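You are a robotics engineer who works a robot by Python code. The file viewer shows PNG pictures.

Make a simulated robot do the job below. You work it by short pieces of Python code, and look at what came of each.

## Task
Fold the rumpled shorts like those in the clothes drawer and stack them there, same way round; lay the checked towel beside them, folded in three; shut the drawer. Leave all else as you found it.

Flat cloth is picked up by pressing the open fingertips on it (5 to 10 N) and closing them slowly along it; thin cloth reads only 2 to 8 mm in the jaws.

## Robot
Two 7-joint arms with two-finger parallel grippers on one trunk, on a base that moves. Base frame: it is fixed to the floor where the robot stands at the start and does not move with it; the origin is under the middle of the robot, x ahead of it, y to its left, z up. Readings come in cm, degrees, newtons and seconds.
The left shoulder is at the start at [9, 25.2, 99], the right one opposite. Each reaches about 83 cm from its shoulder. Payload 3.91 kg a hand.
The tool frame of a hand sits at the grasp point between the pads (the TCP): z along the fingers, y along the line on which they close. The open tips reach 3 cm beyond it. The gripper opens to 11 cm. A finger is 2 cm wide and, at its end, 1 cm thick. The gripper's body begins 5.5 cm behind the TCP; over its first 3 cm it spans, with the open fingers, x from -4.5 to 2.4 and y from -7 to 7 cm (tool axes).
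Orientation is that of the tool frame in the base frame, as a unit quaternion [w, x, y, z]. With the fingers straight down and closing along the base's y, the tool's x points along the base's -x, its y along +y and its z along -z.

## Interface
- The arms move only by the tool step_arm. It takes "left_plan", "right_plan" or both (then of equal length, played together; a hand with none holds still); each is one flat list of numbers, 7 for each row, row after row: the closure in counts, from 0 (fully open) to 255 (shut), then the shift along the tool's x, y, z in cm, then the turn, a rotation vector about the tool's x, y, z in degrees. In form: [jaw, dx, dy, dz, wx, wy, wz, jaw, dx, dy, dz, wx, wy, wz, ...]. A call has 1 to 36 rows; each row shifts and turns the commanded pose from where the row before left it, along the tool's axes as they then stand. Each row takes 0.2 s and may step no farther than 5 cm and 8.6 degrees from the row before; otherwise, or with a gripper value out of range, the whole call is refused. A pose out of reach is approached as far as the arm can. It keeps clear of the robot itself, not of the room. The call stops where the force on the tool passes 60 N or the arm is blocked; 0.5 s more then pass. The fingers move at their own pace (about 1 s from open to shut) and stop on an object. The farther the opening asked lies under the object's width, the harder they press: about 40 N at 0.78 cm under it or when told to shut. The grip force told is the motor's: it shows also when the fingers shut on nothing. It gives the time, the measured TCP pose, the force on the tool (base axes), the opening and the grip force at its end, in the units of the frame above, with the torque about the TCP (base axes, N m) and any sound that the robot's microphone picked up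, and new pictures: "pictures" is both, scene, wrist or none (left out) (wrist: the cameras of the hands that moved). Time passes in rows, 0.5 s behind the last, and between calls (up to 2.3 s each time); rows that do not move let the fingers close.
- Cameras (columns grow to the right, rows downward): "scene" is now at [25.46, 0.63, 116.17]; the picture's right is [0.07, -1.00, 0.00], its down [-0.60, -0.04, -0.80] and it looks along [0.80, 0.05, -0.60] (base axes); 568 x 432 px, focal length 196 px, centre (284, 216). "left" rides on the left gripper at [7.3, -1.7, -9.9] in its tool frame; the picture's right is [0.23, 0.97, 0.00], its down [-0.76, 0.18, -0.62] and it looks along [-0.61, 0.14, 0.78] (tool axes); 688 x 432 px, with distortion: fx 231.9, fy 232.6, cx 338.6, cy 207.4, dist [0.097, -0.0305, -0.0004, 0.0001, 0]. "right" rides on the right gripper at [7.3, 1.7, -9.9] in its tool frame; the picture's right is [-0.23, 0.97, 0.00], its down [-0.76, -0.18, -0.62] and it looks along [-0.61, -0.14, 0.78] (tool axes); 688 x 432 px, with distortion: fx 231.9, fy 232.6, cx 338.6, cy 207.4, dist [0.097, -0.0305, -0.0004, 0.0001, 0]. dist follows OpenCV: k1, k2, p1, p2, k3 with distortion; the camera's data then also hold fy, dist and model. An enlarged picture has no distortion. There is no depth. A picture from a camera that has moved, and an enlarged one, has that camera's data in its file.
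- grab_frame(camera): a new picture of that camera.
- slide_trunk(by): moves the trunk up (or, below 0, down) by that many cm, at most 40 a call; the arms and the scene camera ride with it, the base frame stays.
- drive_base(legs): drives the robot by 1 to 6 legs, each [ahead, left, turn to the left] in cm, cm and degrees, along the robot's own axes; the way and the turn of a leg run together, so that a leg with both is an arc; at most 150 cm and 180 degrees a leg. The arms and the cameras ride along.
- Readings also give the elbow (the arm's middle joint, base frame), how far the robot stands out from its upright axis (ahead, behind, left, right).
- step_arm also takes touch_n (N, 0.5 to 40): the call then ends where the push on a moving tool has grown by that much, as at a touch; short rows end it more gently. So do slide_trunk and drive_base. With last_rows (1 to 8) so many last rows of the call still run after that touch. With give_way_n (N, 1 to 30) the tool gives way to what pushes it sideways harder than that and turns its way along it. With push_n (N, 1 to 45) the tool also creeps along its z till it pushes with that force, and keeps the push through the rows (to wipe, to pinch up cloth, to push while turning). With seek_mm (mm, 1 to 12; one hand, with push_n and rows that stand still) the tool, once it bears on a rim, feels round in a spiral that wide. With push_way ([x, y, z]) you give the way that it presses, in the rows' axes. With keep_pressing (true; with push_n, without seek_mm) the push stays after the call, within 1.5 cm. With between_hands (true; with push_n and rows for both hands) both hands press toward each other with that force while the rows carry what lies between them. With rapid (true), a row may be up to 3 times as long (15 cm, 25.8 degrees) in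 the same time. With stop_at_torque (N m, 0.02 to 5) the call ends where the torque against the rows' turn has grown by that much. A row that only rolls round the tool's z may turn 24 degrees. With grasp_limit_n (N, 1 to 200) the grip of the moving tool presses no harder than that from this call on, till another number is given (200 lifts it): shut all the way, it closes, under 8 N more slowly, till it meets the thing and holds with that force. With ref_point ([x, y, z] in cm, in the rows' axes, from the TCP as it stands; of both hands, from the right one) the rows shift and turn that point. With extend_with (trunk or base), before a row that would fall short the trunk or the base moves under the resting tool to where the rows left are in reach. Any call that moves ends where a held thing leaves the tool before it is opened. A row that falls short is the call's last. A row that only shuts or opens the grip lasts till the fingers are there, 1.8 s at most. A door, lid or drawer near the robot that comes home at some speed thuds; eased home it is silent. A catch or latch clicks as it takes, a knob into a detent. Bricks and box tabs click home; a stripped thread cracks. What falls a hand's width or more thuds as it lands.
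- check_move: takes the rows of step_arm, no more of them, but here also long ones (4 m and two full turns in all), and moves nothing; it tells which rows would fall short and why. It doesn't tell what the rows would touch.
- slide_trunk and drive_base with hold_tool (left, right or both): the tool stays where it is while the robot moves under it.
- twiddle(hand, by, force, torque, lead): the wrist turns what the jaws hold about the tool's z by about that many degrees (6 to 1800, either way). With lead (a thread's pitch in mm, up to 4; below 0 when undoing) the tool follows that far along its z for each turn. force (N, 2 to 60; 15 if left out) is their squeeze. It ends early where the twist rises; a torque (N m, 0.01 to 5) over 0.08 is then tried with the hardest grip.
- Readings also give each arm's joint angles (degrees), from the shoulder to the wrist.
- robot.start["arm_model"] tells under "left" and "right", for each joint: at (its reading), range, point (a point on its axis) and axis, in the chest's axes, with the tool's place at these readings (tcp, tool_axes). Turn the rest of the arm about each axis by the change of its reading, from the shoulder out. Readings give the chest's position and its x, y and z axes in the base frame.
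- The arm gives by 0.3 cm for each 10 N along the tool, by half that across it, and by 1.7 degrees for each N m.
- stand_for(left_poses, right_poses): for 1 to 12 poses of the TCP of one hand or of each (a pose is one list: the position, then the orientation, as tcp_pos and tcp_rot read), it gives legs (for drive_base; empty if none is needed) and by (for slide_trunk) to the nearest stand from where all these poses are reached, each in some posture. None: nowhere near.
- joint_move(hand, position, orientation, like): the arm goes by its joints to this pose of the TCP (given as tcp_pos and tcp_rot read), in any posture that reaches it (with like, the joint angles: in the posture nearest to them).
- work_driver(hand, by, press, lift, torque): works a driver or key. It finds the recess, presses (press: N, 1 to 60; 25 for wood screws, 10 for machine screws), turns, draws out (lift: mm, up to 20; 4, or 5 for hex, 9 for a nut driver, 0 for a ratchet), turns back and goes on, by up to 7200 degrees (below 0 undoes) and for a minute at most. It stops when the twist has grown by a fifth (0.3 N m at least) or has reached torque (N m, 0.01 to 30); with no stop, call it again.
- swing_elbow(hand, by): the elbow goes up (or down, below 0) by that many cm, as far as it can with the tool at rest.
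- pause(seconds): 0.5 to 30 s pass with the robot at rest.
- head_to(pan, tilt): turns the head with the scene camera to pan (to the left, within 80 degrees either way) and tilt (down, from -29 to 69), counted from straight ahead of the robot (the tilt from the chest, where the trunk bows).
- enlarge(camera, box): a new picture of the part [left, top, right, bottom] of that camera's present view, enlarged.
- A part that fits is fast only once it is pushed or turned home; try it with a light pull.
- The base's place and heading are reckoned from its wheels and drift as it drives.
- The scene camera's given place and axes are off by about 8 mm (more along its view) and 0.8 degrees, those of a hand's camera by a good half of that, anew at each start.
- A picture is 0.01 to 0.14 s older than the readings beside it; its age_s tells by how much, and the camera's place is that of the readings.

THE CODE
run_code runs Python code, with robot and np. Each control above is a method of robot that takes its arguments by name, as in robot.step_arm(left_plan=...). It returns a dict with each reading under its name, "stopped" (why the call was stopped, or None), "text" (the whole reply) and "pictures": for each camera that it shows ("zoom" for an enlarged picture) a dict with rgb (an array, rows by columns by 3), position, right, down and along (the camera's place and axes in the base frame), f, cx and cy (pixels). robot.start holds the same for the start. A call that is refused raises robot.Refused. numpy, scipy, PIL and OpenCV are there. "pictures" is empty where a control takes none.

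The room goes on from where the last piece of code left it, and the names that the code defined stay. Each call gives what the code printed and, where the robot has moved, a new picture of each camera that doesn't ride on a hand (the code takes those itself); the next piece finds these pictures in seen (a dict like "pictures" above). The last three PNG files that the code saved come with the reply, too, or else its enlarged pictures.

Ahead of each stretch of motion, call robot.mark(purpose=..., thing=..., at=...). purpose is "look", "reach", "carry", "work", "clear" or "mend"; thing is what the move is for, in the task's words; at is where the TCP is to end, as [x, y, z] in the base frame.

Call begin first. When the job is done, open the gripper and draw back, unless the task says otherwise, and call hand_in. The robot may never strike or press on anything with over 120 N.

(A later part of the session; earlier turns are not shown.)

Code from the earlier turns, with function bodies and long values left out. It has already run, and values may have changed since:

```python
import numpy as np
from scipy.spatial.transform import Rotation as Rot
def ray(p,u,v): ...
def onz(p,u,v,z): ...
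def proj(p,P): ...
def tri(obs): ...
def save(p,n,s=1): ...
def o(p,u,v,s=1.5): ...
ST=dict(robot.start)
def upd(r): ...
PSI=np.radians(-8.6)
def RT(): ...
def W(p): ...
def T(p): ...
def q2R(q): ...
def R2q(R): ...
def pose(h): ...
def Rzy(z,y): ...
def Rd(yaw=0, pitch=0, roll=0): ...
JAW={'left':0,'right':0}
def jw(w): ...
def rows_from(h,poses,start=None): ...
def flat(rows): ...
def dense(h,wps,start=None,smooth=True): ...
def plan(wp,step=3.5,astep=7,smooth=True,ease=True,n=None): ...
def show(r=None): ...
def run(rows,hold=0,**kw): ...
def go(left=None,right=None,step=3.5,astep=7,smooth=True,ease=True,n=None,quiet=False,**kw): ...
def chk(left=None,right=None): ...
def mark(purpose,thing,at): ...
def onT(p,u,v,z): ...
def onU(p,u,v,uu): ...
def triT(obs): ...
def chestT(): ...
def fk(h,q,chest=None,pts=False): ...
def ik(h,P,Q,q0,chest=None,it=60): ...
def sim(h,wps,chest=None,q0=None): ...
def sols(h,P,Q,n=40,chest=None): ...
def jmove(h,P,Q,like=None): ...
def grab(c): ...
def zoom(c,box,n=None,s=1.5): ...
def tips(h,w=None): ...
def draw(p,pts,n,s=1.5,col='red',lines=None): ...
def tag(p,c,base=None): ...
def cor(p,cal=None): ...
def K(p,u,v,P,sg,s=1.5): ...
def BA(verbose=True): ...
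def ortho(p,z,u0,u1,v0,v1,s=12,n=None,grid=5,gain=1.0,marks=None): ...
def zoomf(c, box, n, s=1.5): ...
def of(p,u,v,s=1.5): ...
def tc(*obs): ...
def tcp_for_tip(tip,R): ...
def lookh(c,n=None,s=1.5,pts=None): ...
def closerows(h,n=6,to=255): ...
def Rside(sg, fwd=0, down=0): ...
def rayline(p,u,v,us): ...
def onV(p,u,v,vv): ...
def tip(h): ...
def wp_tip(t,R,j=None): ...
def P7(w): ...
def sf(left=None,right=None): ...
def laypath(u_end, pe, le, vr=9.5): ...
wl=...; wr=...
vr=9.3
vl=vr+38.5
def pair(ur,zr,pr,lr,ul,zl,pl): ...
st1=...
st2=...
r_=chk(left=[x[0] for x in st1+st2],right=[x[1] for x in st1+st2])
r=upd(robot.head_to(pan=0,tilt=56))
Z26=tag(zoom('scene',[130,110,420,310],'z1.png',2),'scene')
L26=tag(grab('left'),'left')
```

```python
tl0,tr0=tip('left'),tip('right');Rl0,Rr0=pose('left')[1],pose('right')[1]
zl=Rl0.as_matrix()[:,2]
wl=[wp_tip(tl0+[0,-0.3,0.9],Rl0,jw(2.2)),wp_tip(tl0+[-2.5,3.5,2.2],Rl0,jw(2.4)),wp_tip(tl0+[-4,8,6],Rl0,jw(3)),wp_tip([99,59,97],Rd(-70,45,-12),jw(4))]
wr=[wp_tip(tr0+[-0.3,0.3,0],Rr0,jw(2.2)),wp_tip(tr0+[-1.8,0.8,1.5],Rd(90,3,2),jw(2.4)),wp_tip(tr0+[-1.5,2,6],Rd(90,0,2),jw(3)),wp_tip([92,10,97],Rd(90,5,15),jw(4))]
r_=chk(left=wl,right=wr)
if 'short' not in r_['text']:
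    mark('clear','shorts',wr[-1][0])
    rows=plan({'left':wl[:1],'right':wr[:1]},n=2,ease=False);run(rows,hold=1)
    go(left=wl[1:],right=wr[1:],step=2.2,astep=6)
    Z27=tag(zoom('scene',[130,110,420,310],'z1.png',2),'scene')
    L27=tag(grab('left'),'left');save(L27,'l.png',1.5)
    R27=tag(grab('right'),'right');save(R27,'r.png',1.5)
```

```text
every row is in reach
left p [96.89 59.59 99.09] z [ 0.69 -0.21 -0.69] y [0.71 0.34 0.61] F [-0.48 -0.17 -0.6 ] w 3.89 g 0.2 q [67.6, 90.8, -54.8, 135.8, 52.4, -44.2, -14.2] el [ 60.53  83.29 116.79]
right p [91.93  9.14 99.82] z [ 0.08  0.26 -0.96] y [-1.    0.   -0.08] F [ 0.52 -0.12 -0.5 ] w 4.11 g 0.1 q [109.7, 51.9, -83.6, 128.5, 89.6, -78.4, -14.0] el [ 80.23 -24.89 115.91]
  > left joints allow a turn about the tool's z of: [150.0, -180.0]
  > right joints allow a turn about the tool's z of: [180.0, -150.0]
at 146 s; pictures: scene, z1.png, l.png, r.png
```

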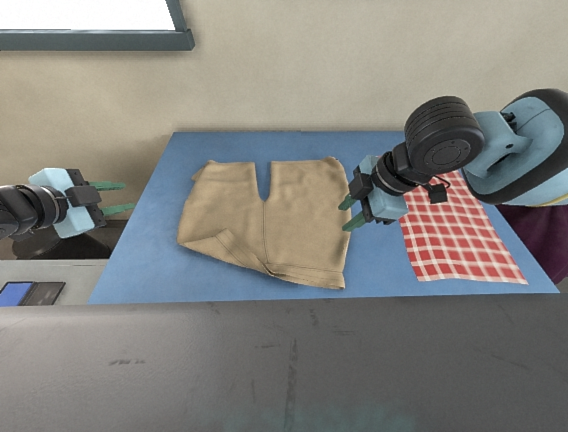

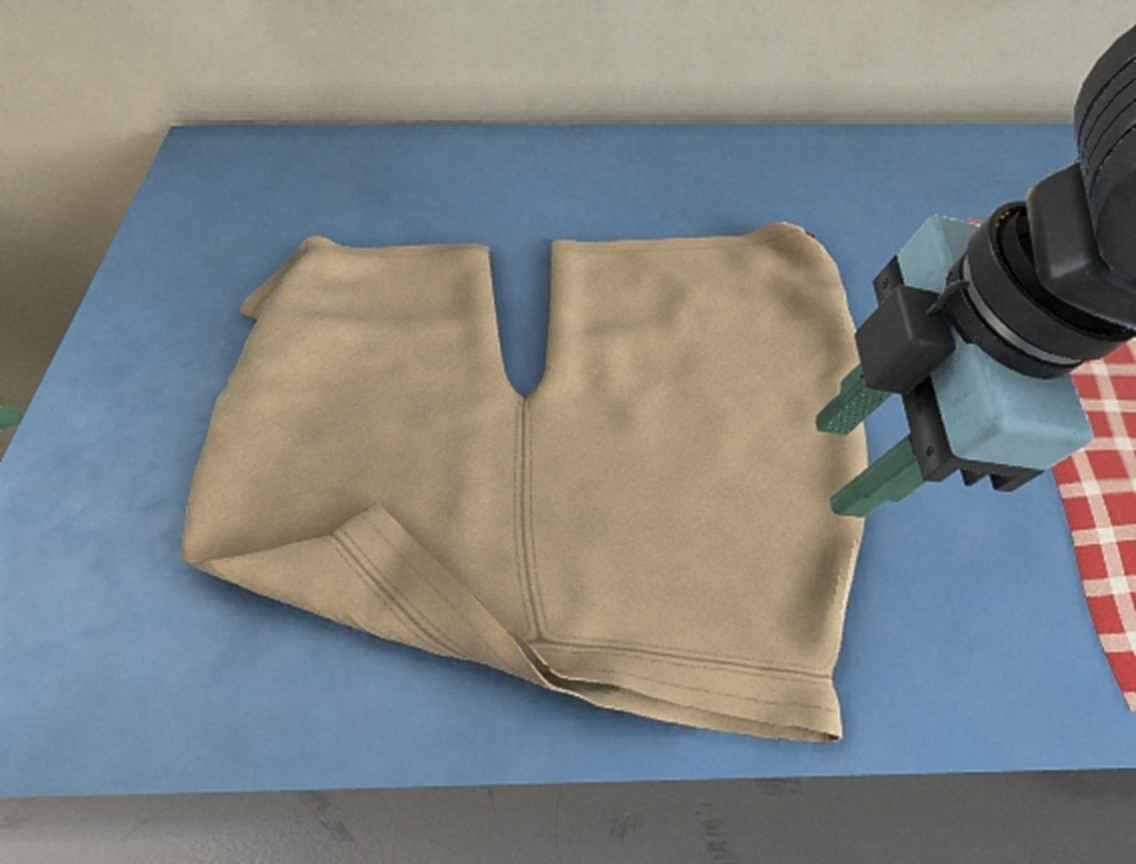

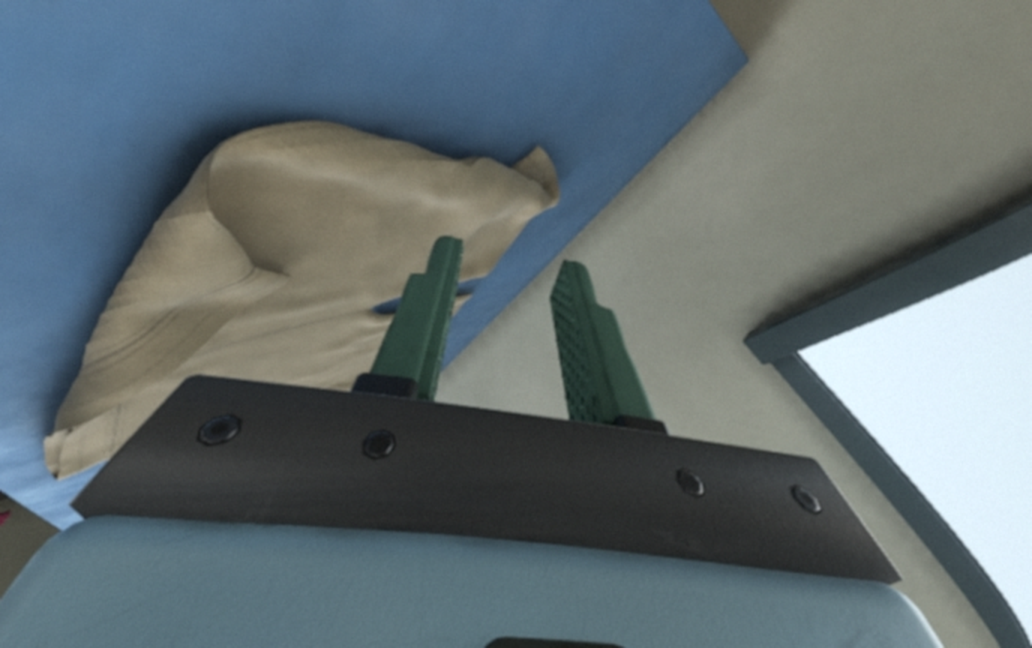

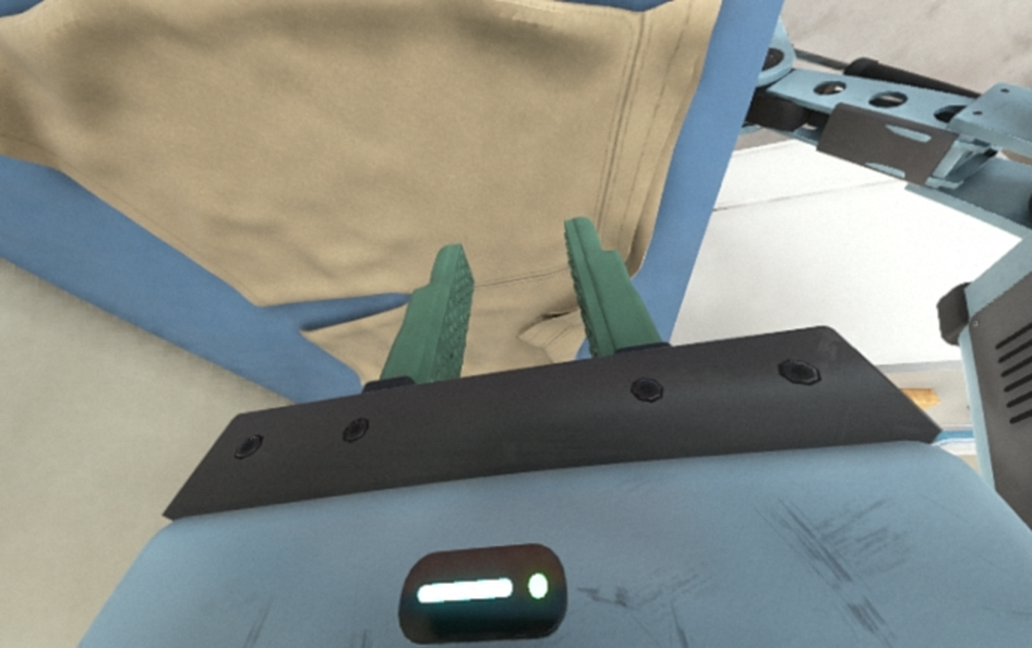

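```python
ortho(Z27,82.3,76,140,-12,64,13,'z1.png')
ZL27=tag(zoom('left',[90,60,390,240],'z2.png',2),'left')
ZR27=tag(zoom('right',[300,160,440,260],'z3.png',1.5),'right')
print('flap corner',tc(o(Z27,381,504,2),o(L27,287,274),o(R27,519,335)))
print('hem corner',tc(o(Z27,241,312,2),o(L27,537,147)))
print('Rhem in',tc(o(Z27,553,240,2),o(R27,259,305)),'Lhem in',tc(o(Z27,487,245,2),o(R27,302,331)))
print('Rwaist',tc(o(Z27,842,740,2),o(L27,57,478)))
```

```text
flap corner (array([97.88, 38.98, 82.53]), array([0.18, 0.15, 0.19]))
hem corner (array([117.69,  54.2 ,  82.39]), array([0.09, 0.09]))
Rhem in (array([127.16,  26.73,  82.15]), array([0.09, 0.09])) Lhem in (array([126.64,  33.07,  81.96]), array([0., 0.]))
Rwaist (array([80.06,  8.21, 83.37]), array([0.04, 0.04]))
at 146 s; pictures: z1.png, z2.png, z3.png
```

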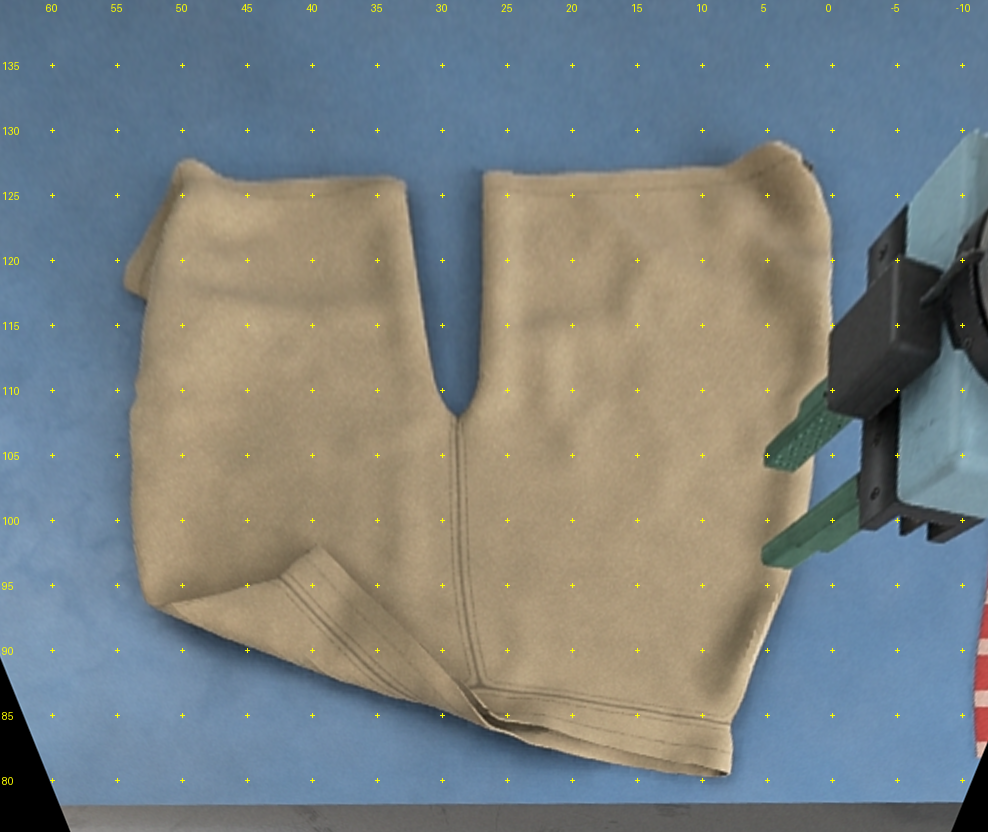

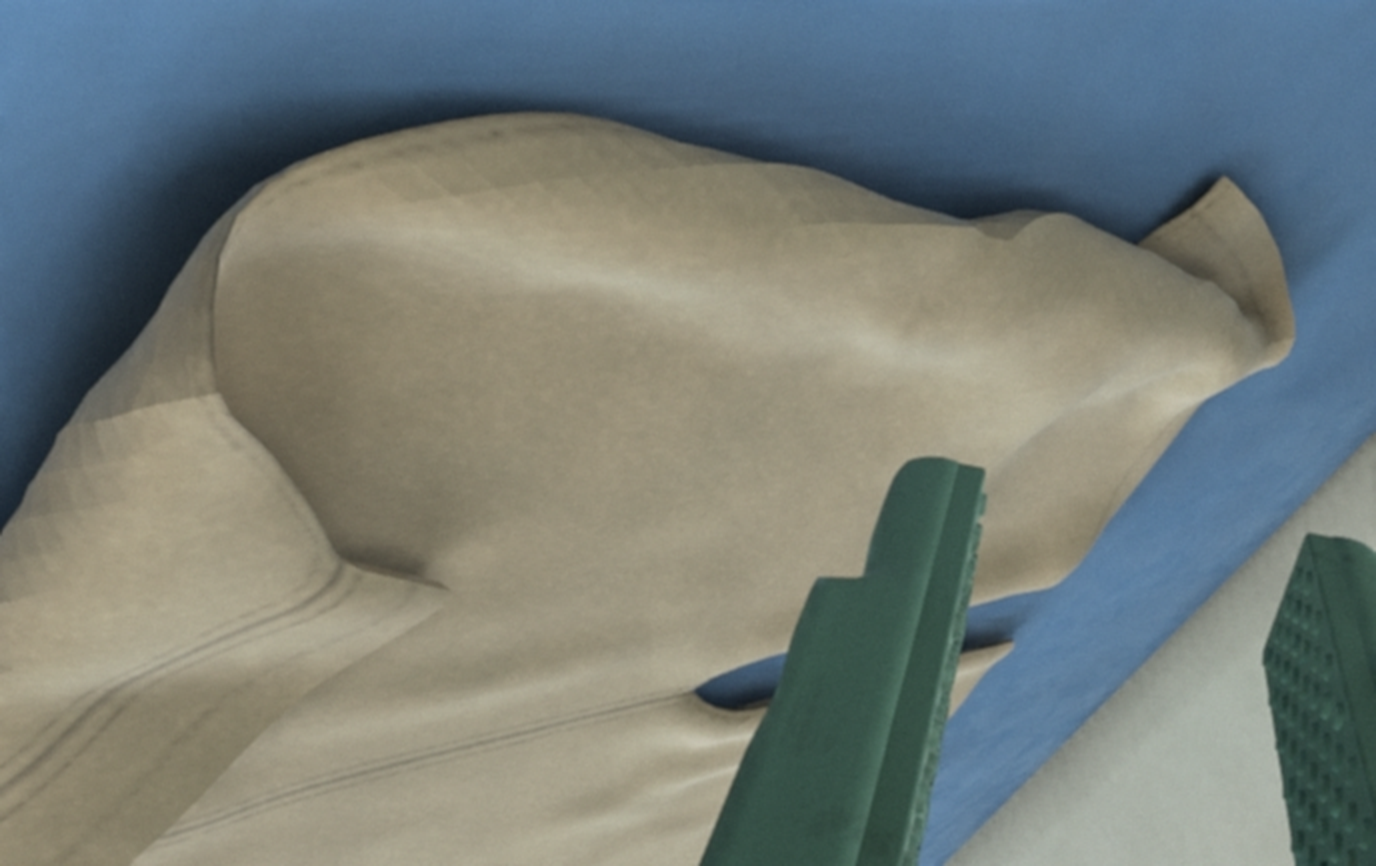

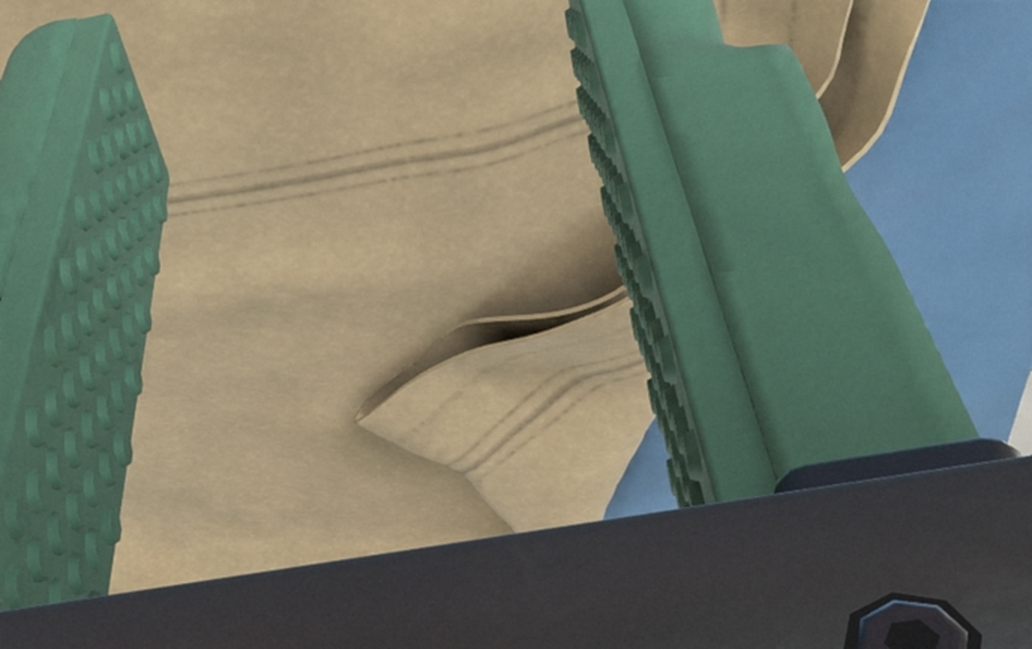

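```python
def Rh(head,pitch,cam='R',roll=0):
    # fingers lean by pitch toward heading head; closing direction in that vertical plane; camera on its right or left
    return Rot.from_euler('z',head,degrees=True)*Rd(90 if cam=='R' else -90,pitch,roll)
def Rp(head,lean,flip=False):
    # pinch: closing direction level; fingers lean by lean toward heading head (camera behind, or ahead if flip)
    return Rot.from_euler('z',head,degrees=True)*Rd(180 if flip else 0,lean,0)
Lst=wp_tip([120,53,81.7],Rp(68,10));Len=wp_tip([125.5,2,83.5],Rd(0,35,0))
Rst=wp_tip([95,40,82.6],Rh(129,45));Rst2=wp_tip([95,39,82.4],Rd(130,0));Ren=wp_tip([83.5,9.5,84],Rd(90,10,10))
print(sf(left=[Lst]),'|',sf(left=[Len]),'|',sf(right=[Rst]),'|',sf(right=[Rst2]),'|',sf(right=[Ren]))
print(sf(left=[Lst,Len],right=[Rst,Ren]));print(sf(left=[Lst,Len],right=[Rst2,Ren]))
print(sf(left=[Lst],right=[Rst]));print(sf(left=[Len],right=[Ren]))
ortho(ZL27,82.2,108,132,42,62,36,'z1.png',grid=2)
ortho(ZR27,82.6,86,106,28,50,36,'z2.png',grid=2)
```

```text
legs: [[7.5, 0.0, 0.0]] by: -10.0 | legs: [[15.0, -15.0, 0.0]] by: -10.0 | legs: [[7.5, 7.5, 0.0]] by: 0.0 | legs: [[7.5, 0.0, 0.0]] by: 0.0 | legs: [] by: 0.0
legs: None by: None
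legs: None by: None
legs: [[7.5, 0.0, 0.0]] by: -10.0
legs: [[7.5, -22.5, 0.0], [0.0, 0.0, -15.0]] by: 0.0
at 146 s; pictures: scene, z1.png, z2.png
```

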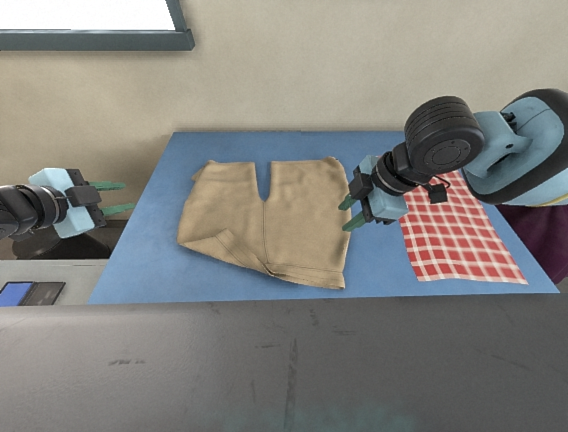

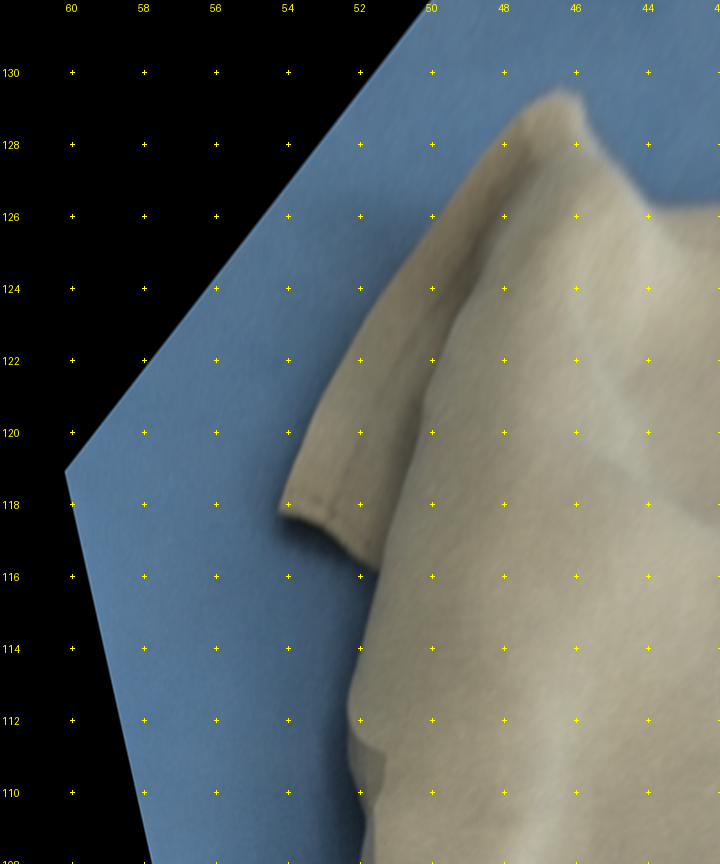

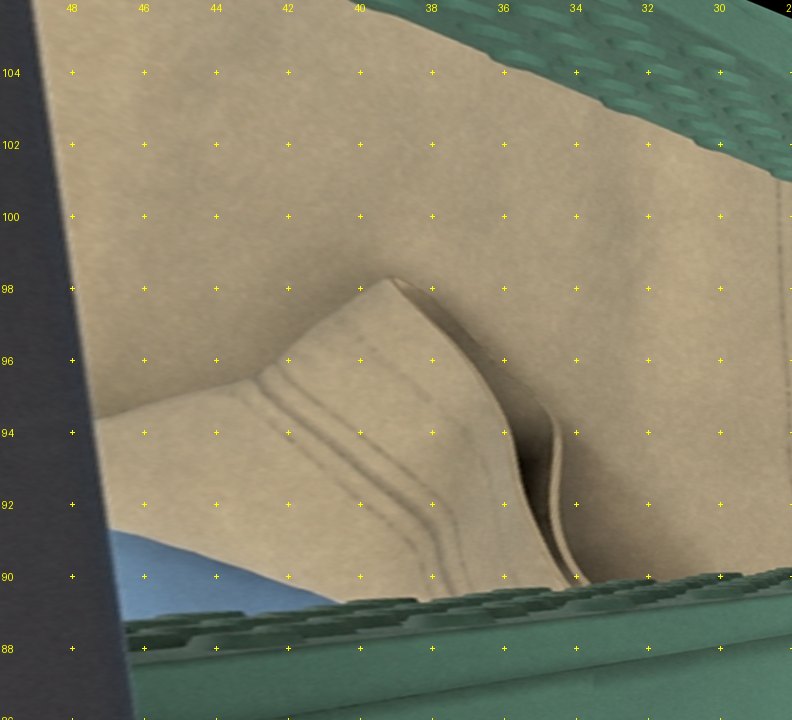

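```python
def base(): 
    x,y,h=ST['robot x, y, heading'];p=T([x,y,0]);return np.array([p[0],p[1],h-np.degrees(PSI)])
def drive_to(u,v,h=None,**kw):
    b=base();h=b[2] if h is None else h
    d=Rot.from_euler('z',-(b[2]+h)/2,degrees=True).apply([u-b[0],v-b[1],0])
    r=upd(robot.drive_base(legs=[[float(d[0]),float(d[1]),float(h-b[2])]],**kw));show(r);print('base',base());return r
mark('reach','shorts hem corner',[102,59.6,99])
drive_to(57,25)
RL=Rp(68,5);RR=Rd(128.5,0)
PL=np.array([120.0,52.1,81.9]);PR=np.array([94.2,38.5,82.6])
wl=[wp_tip([114,57,96],Rd(0,20,0),jw(3.7)),wp_tip(PL+[0,0,5],RL,jw(3.7))]
wr=[wp_tip([96,26,95],Rd(112,0,8),jw(3.7)),wp_tip(PR+[0,0,6],RR,jw(3.7))]
r_=chk(left=wl+[wp_tip(PL,RL)],right=wr+[wp_tip(PR,RR)])
if 'short' not in r_['text']:
    mark('reach','shorts hem and waist corners',wl[-1][0])
    go(left=wl,right=wr,step=3.5,astep=8)
    def fpts(P,R,w):
        M=R.as_matrix();return [P+M[:,1]*sy*(w/2+dy)+M[:,0]*sx for sy in(-1,1) for dy,sx in((0,-1),(0,1),(1,1),(1,-1))]
    L28=lookh('left',pts=fpts(PL+[0,0,.3],RL,3.7));R28=lookh('right',pts=fpts(PR+[0,0,.3],RR,3.7))
```

```text
left p [101.55  59.64  99.12] z [ 0.69 -0.21 -0.69] y [0.71 0.33 0.61] F [-0.93  0.77 -0.3 ] w 3.89 g 0.0 q [67.6, 90.8, -54.8, 135.9, 52.3, -44.2, -14.1] el [ 65.26  83.39 116.8 ]
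right p [96.57  9.2  99.86] z [ 0.08  0.26 -0.96] y [-1.    0.01 -0.09] F [ 0.31 -0.05 -0.6 ] w 4.11 g 0.1 q [109.7, 52.0, -83.6, 128.8, 89.3, -78.4, -13.8] el [ 84.96 -24.77 115.91]
base [56.77 24.81 -0.3 ]
every row is in reach
left p [120.01  51.83  89.85] z [ 0.03  0.08 -1.  ] y [-0.93  0.37  0.  ] F [-0.28 -0.14 -0.1 ] w 3.89 g 0.0 q [86.1, 24.7, -49.7, 63.7, 49.9, -102.0, 93.6] el [ 91.18  61.82 104.39]
right p [94.23 38.44 91.58] z [ 0. -0. -1.] y [-0.78 -0.62 -0.  ] F [ 0.13 -0.18 -0.1 ] w 3.81 g 0.0 q [107.7, -9.1, -95.5, 86.8, 84.5, -85.3, -32.4] el [ 94.49   7.82 113.52]
  > left joints allow a turn about the tool's z of: [270.0, -110.0]
  > right joints allow a turn about the tool's z of: [210.0, -140.0]
at 152 s; pictures: scene, l.png, r.png
```

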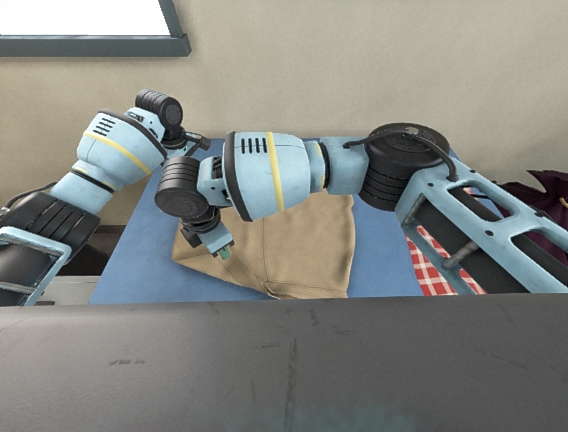

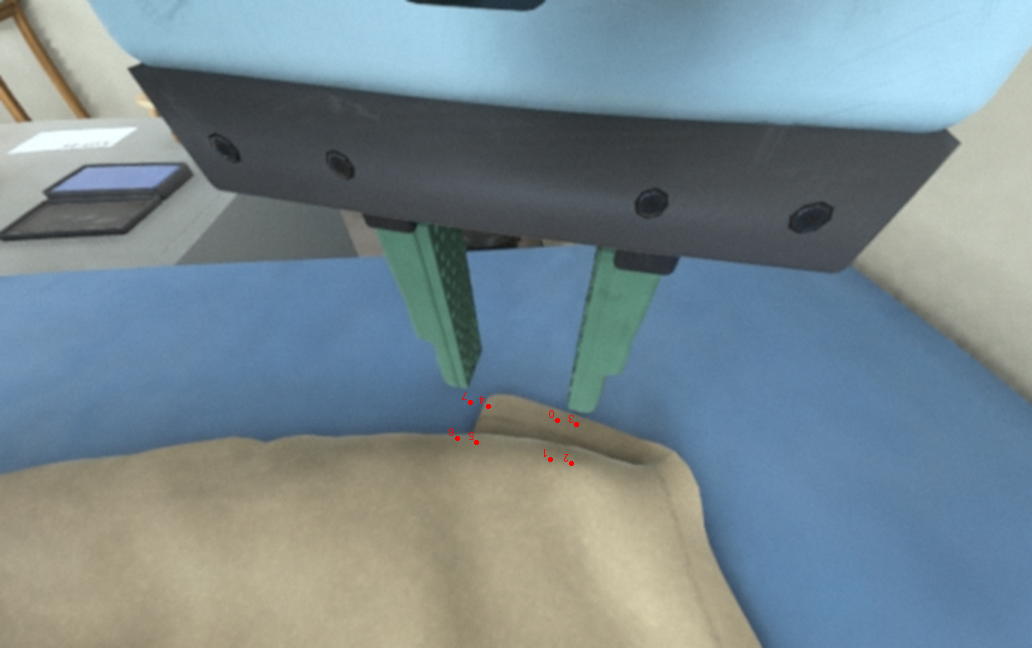

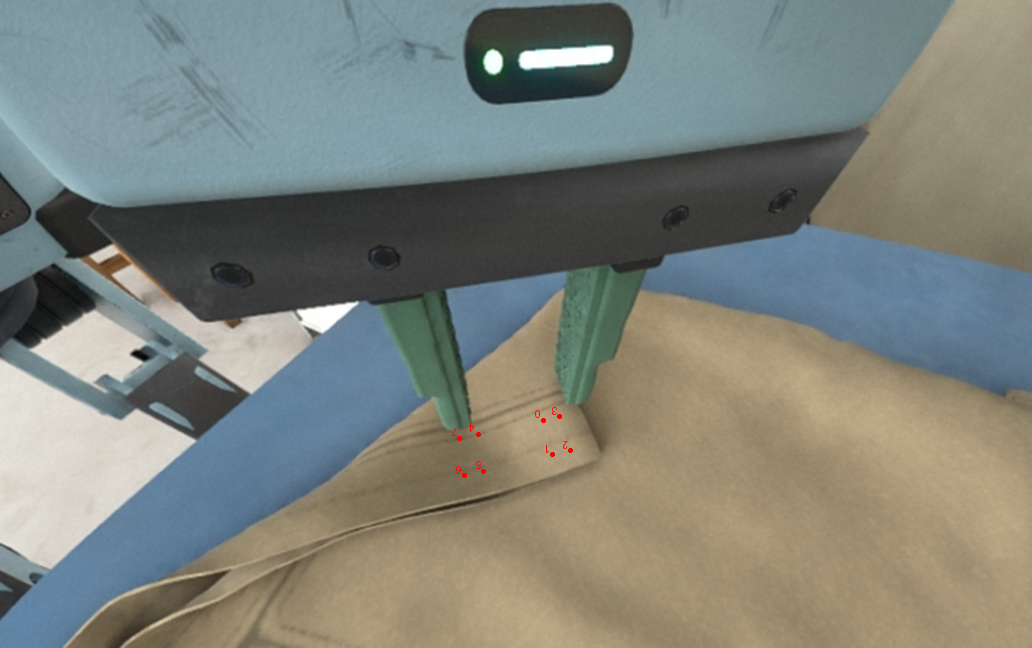

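```python
RL=Rp(68,3)
PL=np.array([121.2,52.0,81.9])
mark('reach','shorts hem corner',PL+[0,0,3])
go(left=[wp_tip(PL+[0.2,0.5,2.5],RL,jw(3.7)),wp_tip(PL+[0,0,1.2],RL,jw(3.7))],step=1.5,quiet=True)
r=go(left=[wp_tip(PL+[0,0,-1.2],RL,jw(3.7))],step=0.3,ease=False,touch_n=4);print(tip('left'))
L29=lookh('left','z1.png')
mark('work','shorts hem corner',PL+[0,0,3])
r=run({'left':[[JAW['left'],0,0,0,0,0,0]]*2+closerows('left',10)+[[255,0,0,0,0,0,0]]},push_n=7);show(r);print(tip('left'))
L30=lookh('left')
```

```text
STOPPED: stopped in row 6 (left hand): the force on the tool changed by as much as was asked; the commanded pose now lies on the row's line, as far along as the tool got
left p [121.15  51.88  85.24] z [ 0.02  0.05 -1.  ] y [-0.93  0.37  0.  ] F [ 0.14 -0.28  1.1 ] w 3.59 g 0.2 q [84.6, 21.5, -49.6, 54.3, 48.6, -95.1, 89.3] el [ 91.35  60.03 103.3 ]
right p [94.2  38.48 91.57] z [ 0. -0. -1.] y [-0.78 -0.62 -0.  ] F [0. 0. 0.] w 3.81 g 0.0 q [107.7, -9.2, -95.5, 86.8, 84.4, -85.2, -32.4] el [ 94.49   7.82 113.52]
  > left joints allow a turn about the tool's z of: [260.0, -90.0]
  > stopped in row 6 (left hand): the force on the tool changed by as much as was asked; the commanded pose now lies on the row's line, as far along as the tool got
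[121.21  52.03  82.24]
STOPPED: stopped in row 7 (left hand): the held thing left the tool; the commanded pose is now the measured one
left p [121.11  51.82  85.23] z [ 0.02  0.04 -1.  ] y [-0.93  0.37 -0.  ] F [-1.26  0.31  2.2 ] w 1.78 g 0.8 q [84.3, 21.6, -49.2, 54.6, 48.7, -95.2, 89.3] el [ 91.24  60.14 103.19]
right p [94.22 38.48 91.58] z [ 0. -0. -1.] y [-0.78 -0.62 -0.  ] F [ 0.3   0.04 -0.2 ] w 3.81 g 0.0 q [107.7, -9.2, -95.5, 86.8, 84.4, -85.2, -32.4] el [ 94.49   7.82 113.52]
  > left joints allow a turn about the tool's z of: [260.0, -110.0]
  > stopped in row 7 (left hand): the held thing left the tool; the commanded pose is now the measured one
[121.18  51.96  82.23]
at 158 s; pictures: scene, z1.png, l.png
```

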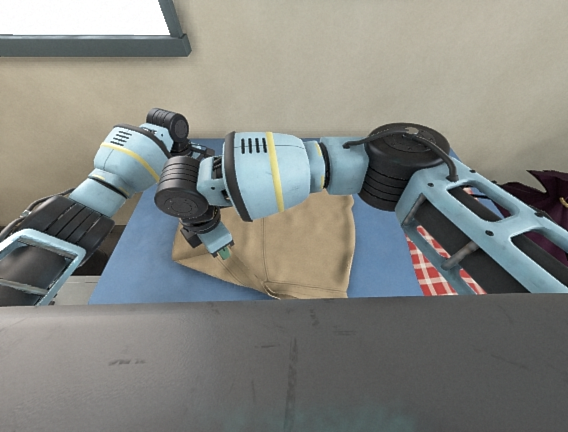

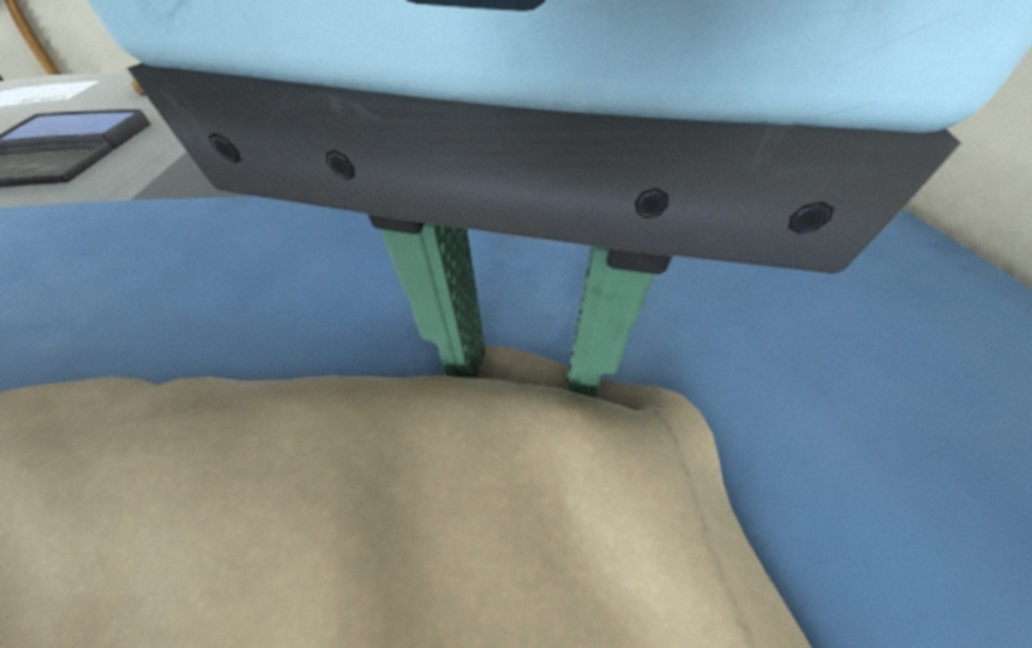

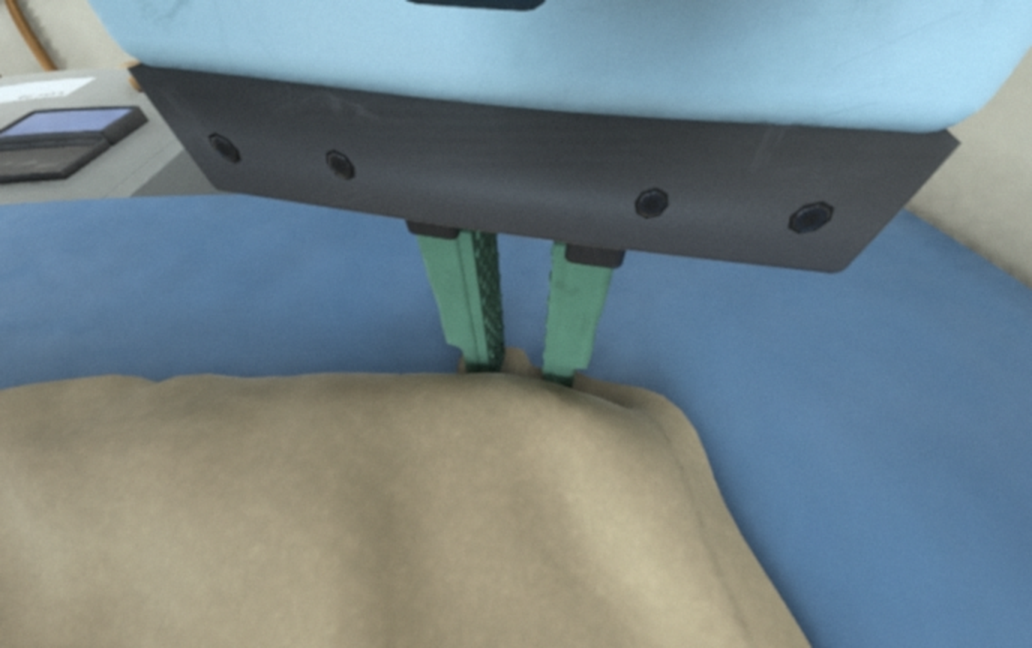

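```python
JAW['left']=jw(ST['left_gripper_width'])
r=run({'left':closerows('left',5)+[[255,0,0,0,0,0,0]]},push_n=7);show(r);print(tip('left'))
L30=lookh('left')
```

```text
left p [121.1   51.79  85.2 ] z [ 0.03  0.04 -1.  ] y [-0.93  0.37 -0.01] F [-1.28  1.12  5.9 ] w 0.22 g 17.6 q [84.1, 21.6, -49.0, 54.8, 48.4, -94.9, 89.2] el [ 91.23  60.11 103.12]
right p [94.19 38.47 91.58] z [ 0. -0. -1.] y [-0.78 -0.62 -0.  ] F [ 0.2   0.03 -0.1 ] w 3.81 g 0.0 q [107.7, -9.2, -95.5, 86.8, 84.4, -85.2, -32.4] el [ 94.49   7.82 113.52]
  > left joints allow a turn about the tool's z of: [260.0, -90.0]
[121.18  51.91  82.2 ]
at 165 s; pictures: scene, l.png
```

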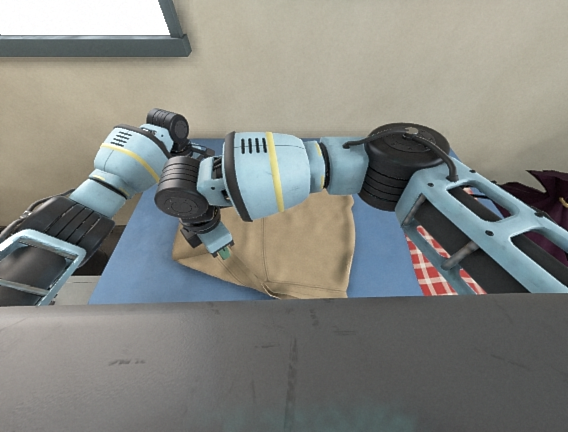

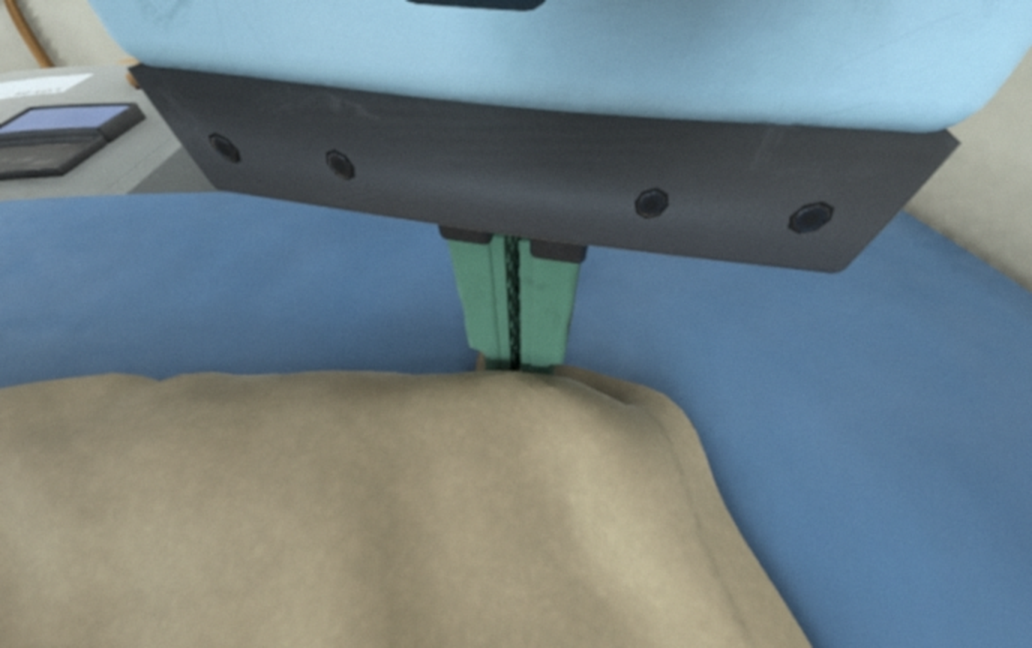

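```python
PR=np.array([94.2,38.5,82.6])
mark('reach','shorts waist corner',PR+[0,0,3])
go(right=[wp_tip(PR+[0,0,1.2],RR,jw(4.0))],step=1.8,quiet=True)
r=go(right=[wp_tip(PR+[0,0,-0.8],RR,jw(4.0))],step=0.2,ease=False,touch_n=2.5);print(tip('right'))
R29=lookh('right','z1.png')
mark('work','shorts waist corner',PR+[0,0,3])
r=run({'right':closerows('right',9)+[[255,0,0,0,0,0,0]]});show(r);print(tip('right'))
R30=lookh('right')
```

```text
STOPPED: stopped in row 8 (right hand): the force on the tool changed by as much as was asked; the commanded pose now lies on the row's line, as far along as the tool got
left p [121.11  51.78  85.25] z [ 0.02  0.04 -1.  ] y [-0.93  0.37 -0.01] F [-1.26  0.31  1.9 ] w 0.22 g 17.9 q [84.2, 21.6, -49.0, 54.7, 48.4, -95.1, 89.2] el [ 91.23  60.13 103.18]
right p [94.16 38.51 85.76] z [-0. -0. -1.] y [-0.78 -0.62  0.  ] F [0.37 0.26 1.8 ] w 4.0 g 0.5 q [101.9, -9.9, -99.9, 83.4, 79.6, -81.2, -33.8] el [ 93.81   8.22 110.08]
  > right joints allow a turn about the tool's z of: [220.0, -140.0]
  > stopped in row 8 (right hand): the force on the tool changed by as much as was asked; the commanded pose now lies on the row's line, as far along as the tool got
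[94.16 38.51 82.76]
left p [121.13  51.78  85.24] z [ 0.02  0.04 -1.  ] y [-0.93  0.37 -0.  ] F [-1.49  0.48  2.2 ] w 0.22 g 18.0 q [84.2, 21.5, -49.0, 54.7, 48.4, -95.1, 89.2] el [ 91.23  60.13 103.18]
right p [94.18 38.49 85.78] z [ 0. -0. -1.] y [-0.78 -0.62  0.  ] F [ 0.01 -0.1   1.  ] w 0.3 g 9.4 q [101.9, -9.8, -99.8, 83.6, 79.4, -81.2, -33.3] el [ 93.85   8.12 109.99]
  > right joints allow a turn about the tool's z of: [220.0, -140.0]
[94.19 38.48 82.78]
at 176 s; pictures: scene, z1.png, r.png
```

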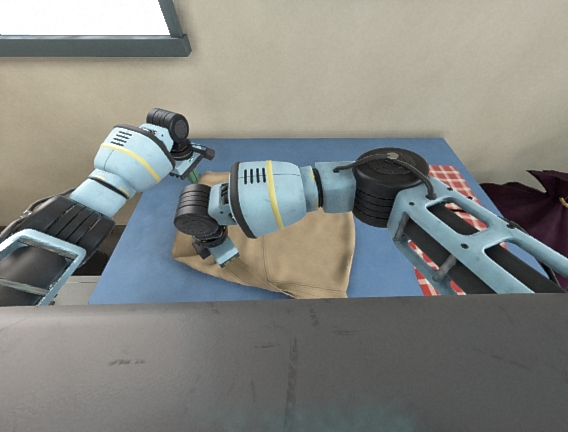

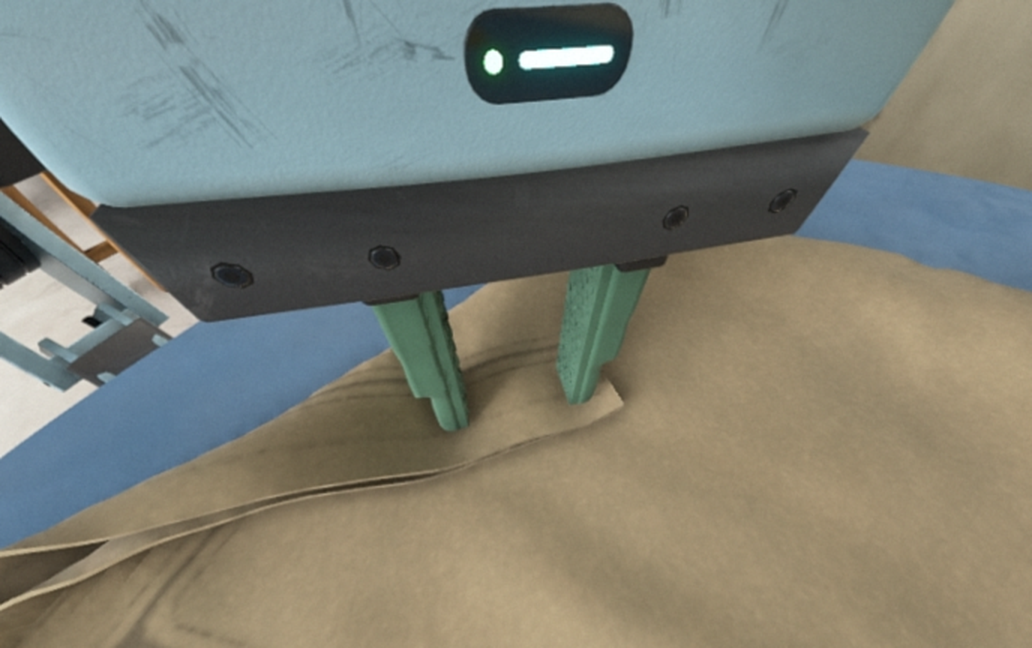

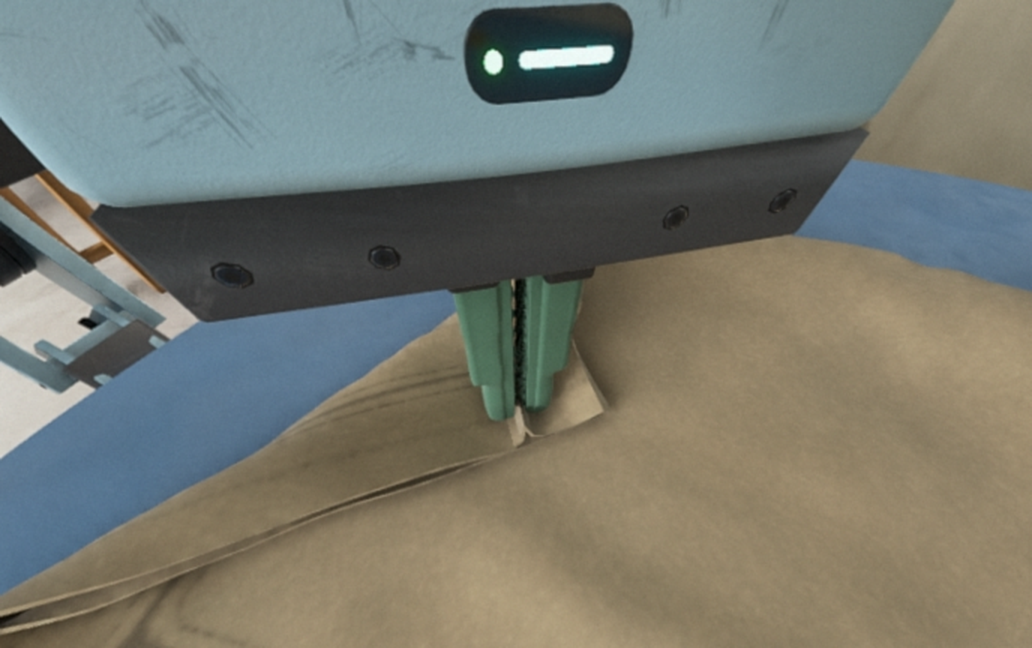

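```python
def remap(w,b_from,b_to):
    # pose w (table frame) rigid with a base at b_from -> same pose with the base at b_to
    Rz=Rot.from_euler('z',b_to[2]-b_from[2],degrees=True)
    P=Rz.apply(np.array(w[0])-[b_from[0],b_from[1],0])+[b_to[0],b_to[1],0]
    return (P,Rz*w[1],*w[2:])
def tipof(w): return np.array(w[0])+3*w[1].as_matrix()[:,2]
B0=base();B1=np.array([54.8,19.5,-20.])
s1l=[wp_tip([122.5,53.5,85.5],Rp(55,3),255),wp_tip([124.5,52,90],Rd(32,10,0),255),wp_tip([124.8,45,96.5],Rd(15,22,0),255)]
s1r=[wp_tip([92.5,38.5,85.5],Rd(122,0),255),wp_tip([88.5,37,89],Rd(100,0),255),wp_tip([85.5,33.5,91.5],Rd(70,0),255)]
mid=[remap(s1l[-1],B0,B1),remap(s1r[-1],B0,B1)];print([tipof(m) for m in mid])
s3l=[wp_tip([125.6,9.5,91],Rd(-3,28,0),255),wp_tip([125.6,5,84],Rd(0,30,8),255)]
s3r=[wp_tip([83.6,14.5,88],Rd(22,0),255),wp_tip([83.2,12.3,84],Rd(0,0),255)]
chk(left=s1l+[remap(w,B1,B0) for w in s3l],right=s1r+[remap(w,B1,B0) for w in s3r])
mark('work','shorts, lengthwise fold',s1l[1][0])
r=go(left=s1l[:2],right=s1r[:2],step=1.2,astep=5)
L31=lookh('left');R31=lookh('right')
```

```text
[array([125.63,  15.59,  96.5 ]), array([84.75, 18.01, 91.5 ])]
every row is in reach
left p [124.04  52.03  92.94] z [ 0.18  0.   -0.98] y [-0.53  0.85 -0.09] F [-0.65 -0.4  -0.4 ] w 0.22 g 18.0 q [90.1, 25.0, -49.9, 60.1, 51.9, -93.5, 55.4] el [ 91.86  61.94 106.39]
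right p [88.59 37.   91.93] z [-0.01  0.   -1.  ] y [-0.98 -0.17  0.01] F [ 0.79  0.12 -0.3 ] w 0.3 g 9.5 q [105.6, -7.3, -94.1, 99.1, 82.2, -88.1, 6.4] el [ 94.66   6.74 112.3 ]
  > left joints allow a turn about the tool's z of: [230.0, -150.0]
  > right joints allow a turn about the tool's z of: [170.0, -180.0]
at 179 s; pictures: scene, l.png, r.png
```

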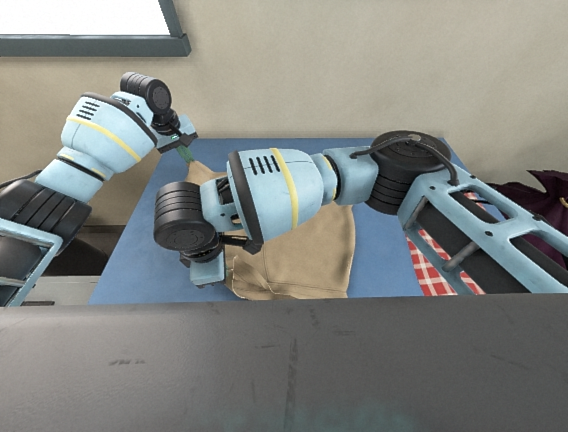

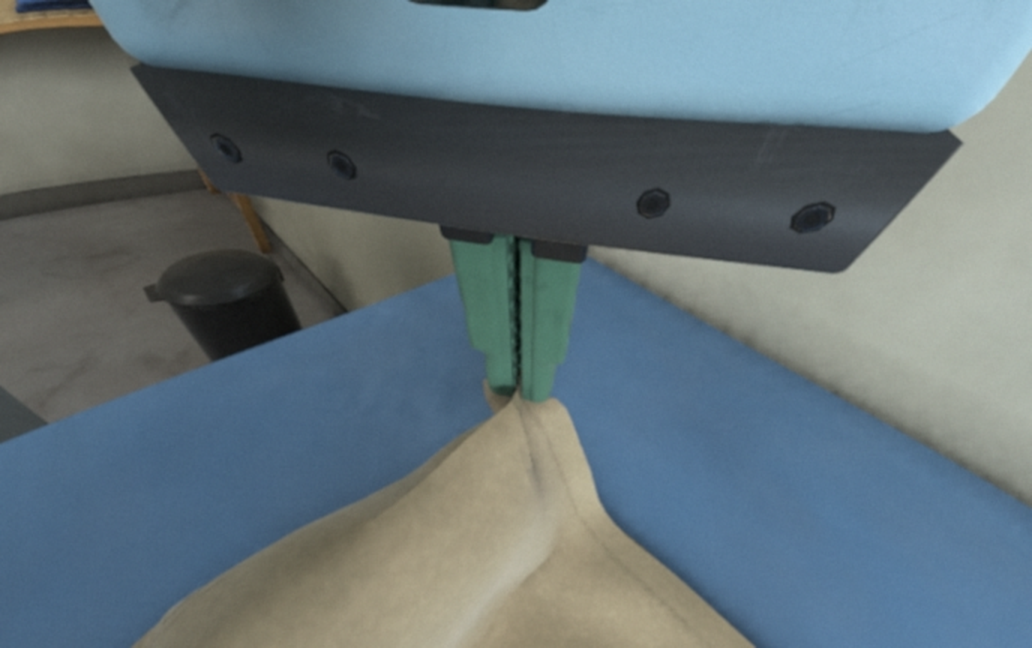

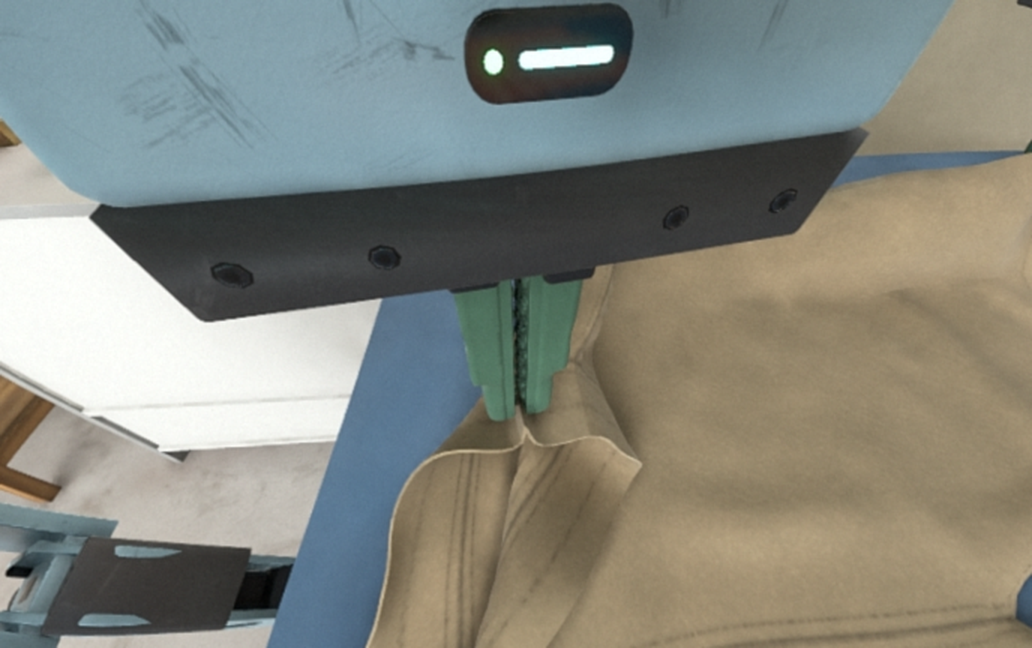

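```python
mark('work','shorts, lengthwise fold',s3l[-1][0])
r=go(left=s1l[2:],right=s1r[2:],step=1.6,astep=6,quiet=True)
print(ST['left_gripper_width'],ST['right_gripper_width'],r['stopped'])
Z32=tag(zoom('scene',[130,110,420,310],'z1.png',1.5),'scene')
if not r['stopped']:
    drive_to(*B1)
    print(tip('left'),tip('right'))
    L32=lookh('left');R32=lookh('right')
```

```text
0.22 0.3 None
left p [124.56  16.08  99.23] z [ 0.35 -0.13 -0.93] y [ 0.1   0.99 -0.1 ] F [-0.8   0.59 -0.6 ] w 0.22 g 17.8 q [92.2, 24.9, -53.0, 75.7, 49.2, -92.9, 52.0] el [100.7   42.44 107.52]
right p [84.75 18.16 94.43] z [ 0.  0. -1.] y [-0.77  0.64  0.  ] F [ 0.27  0.24 -0.4 ] w 0.3 g 9.6 q [105.6, -2.7, -90.9, 111.4, 82.4, -92.1, 43.5] el [ 83.74 -12.82 112.61]
base [ 54.89  19.88 -20.2 ]
[125.61  15.69  96.45] [84.76 18.17 91.43]
at 183 s; pictures: scene, z1.png, l.png, r.png
```

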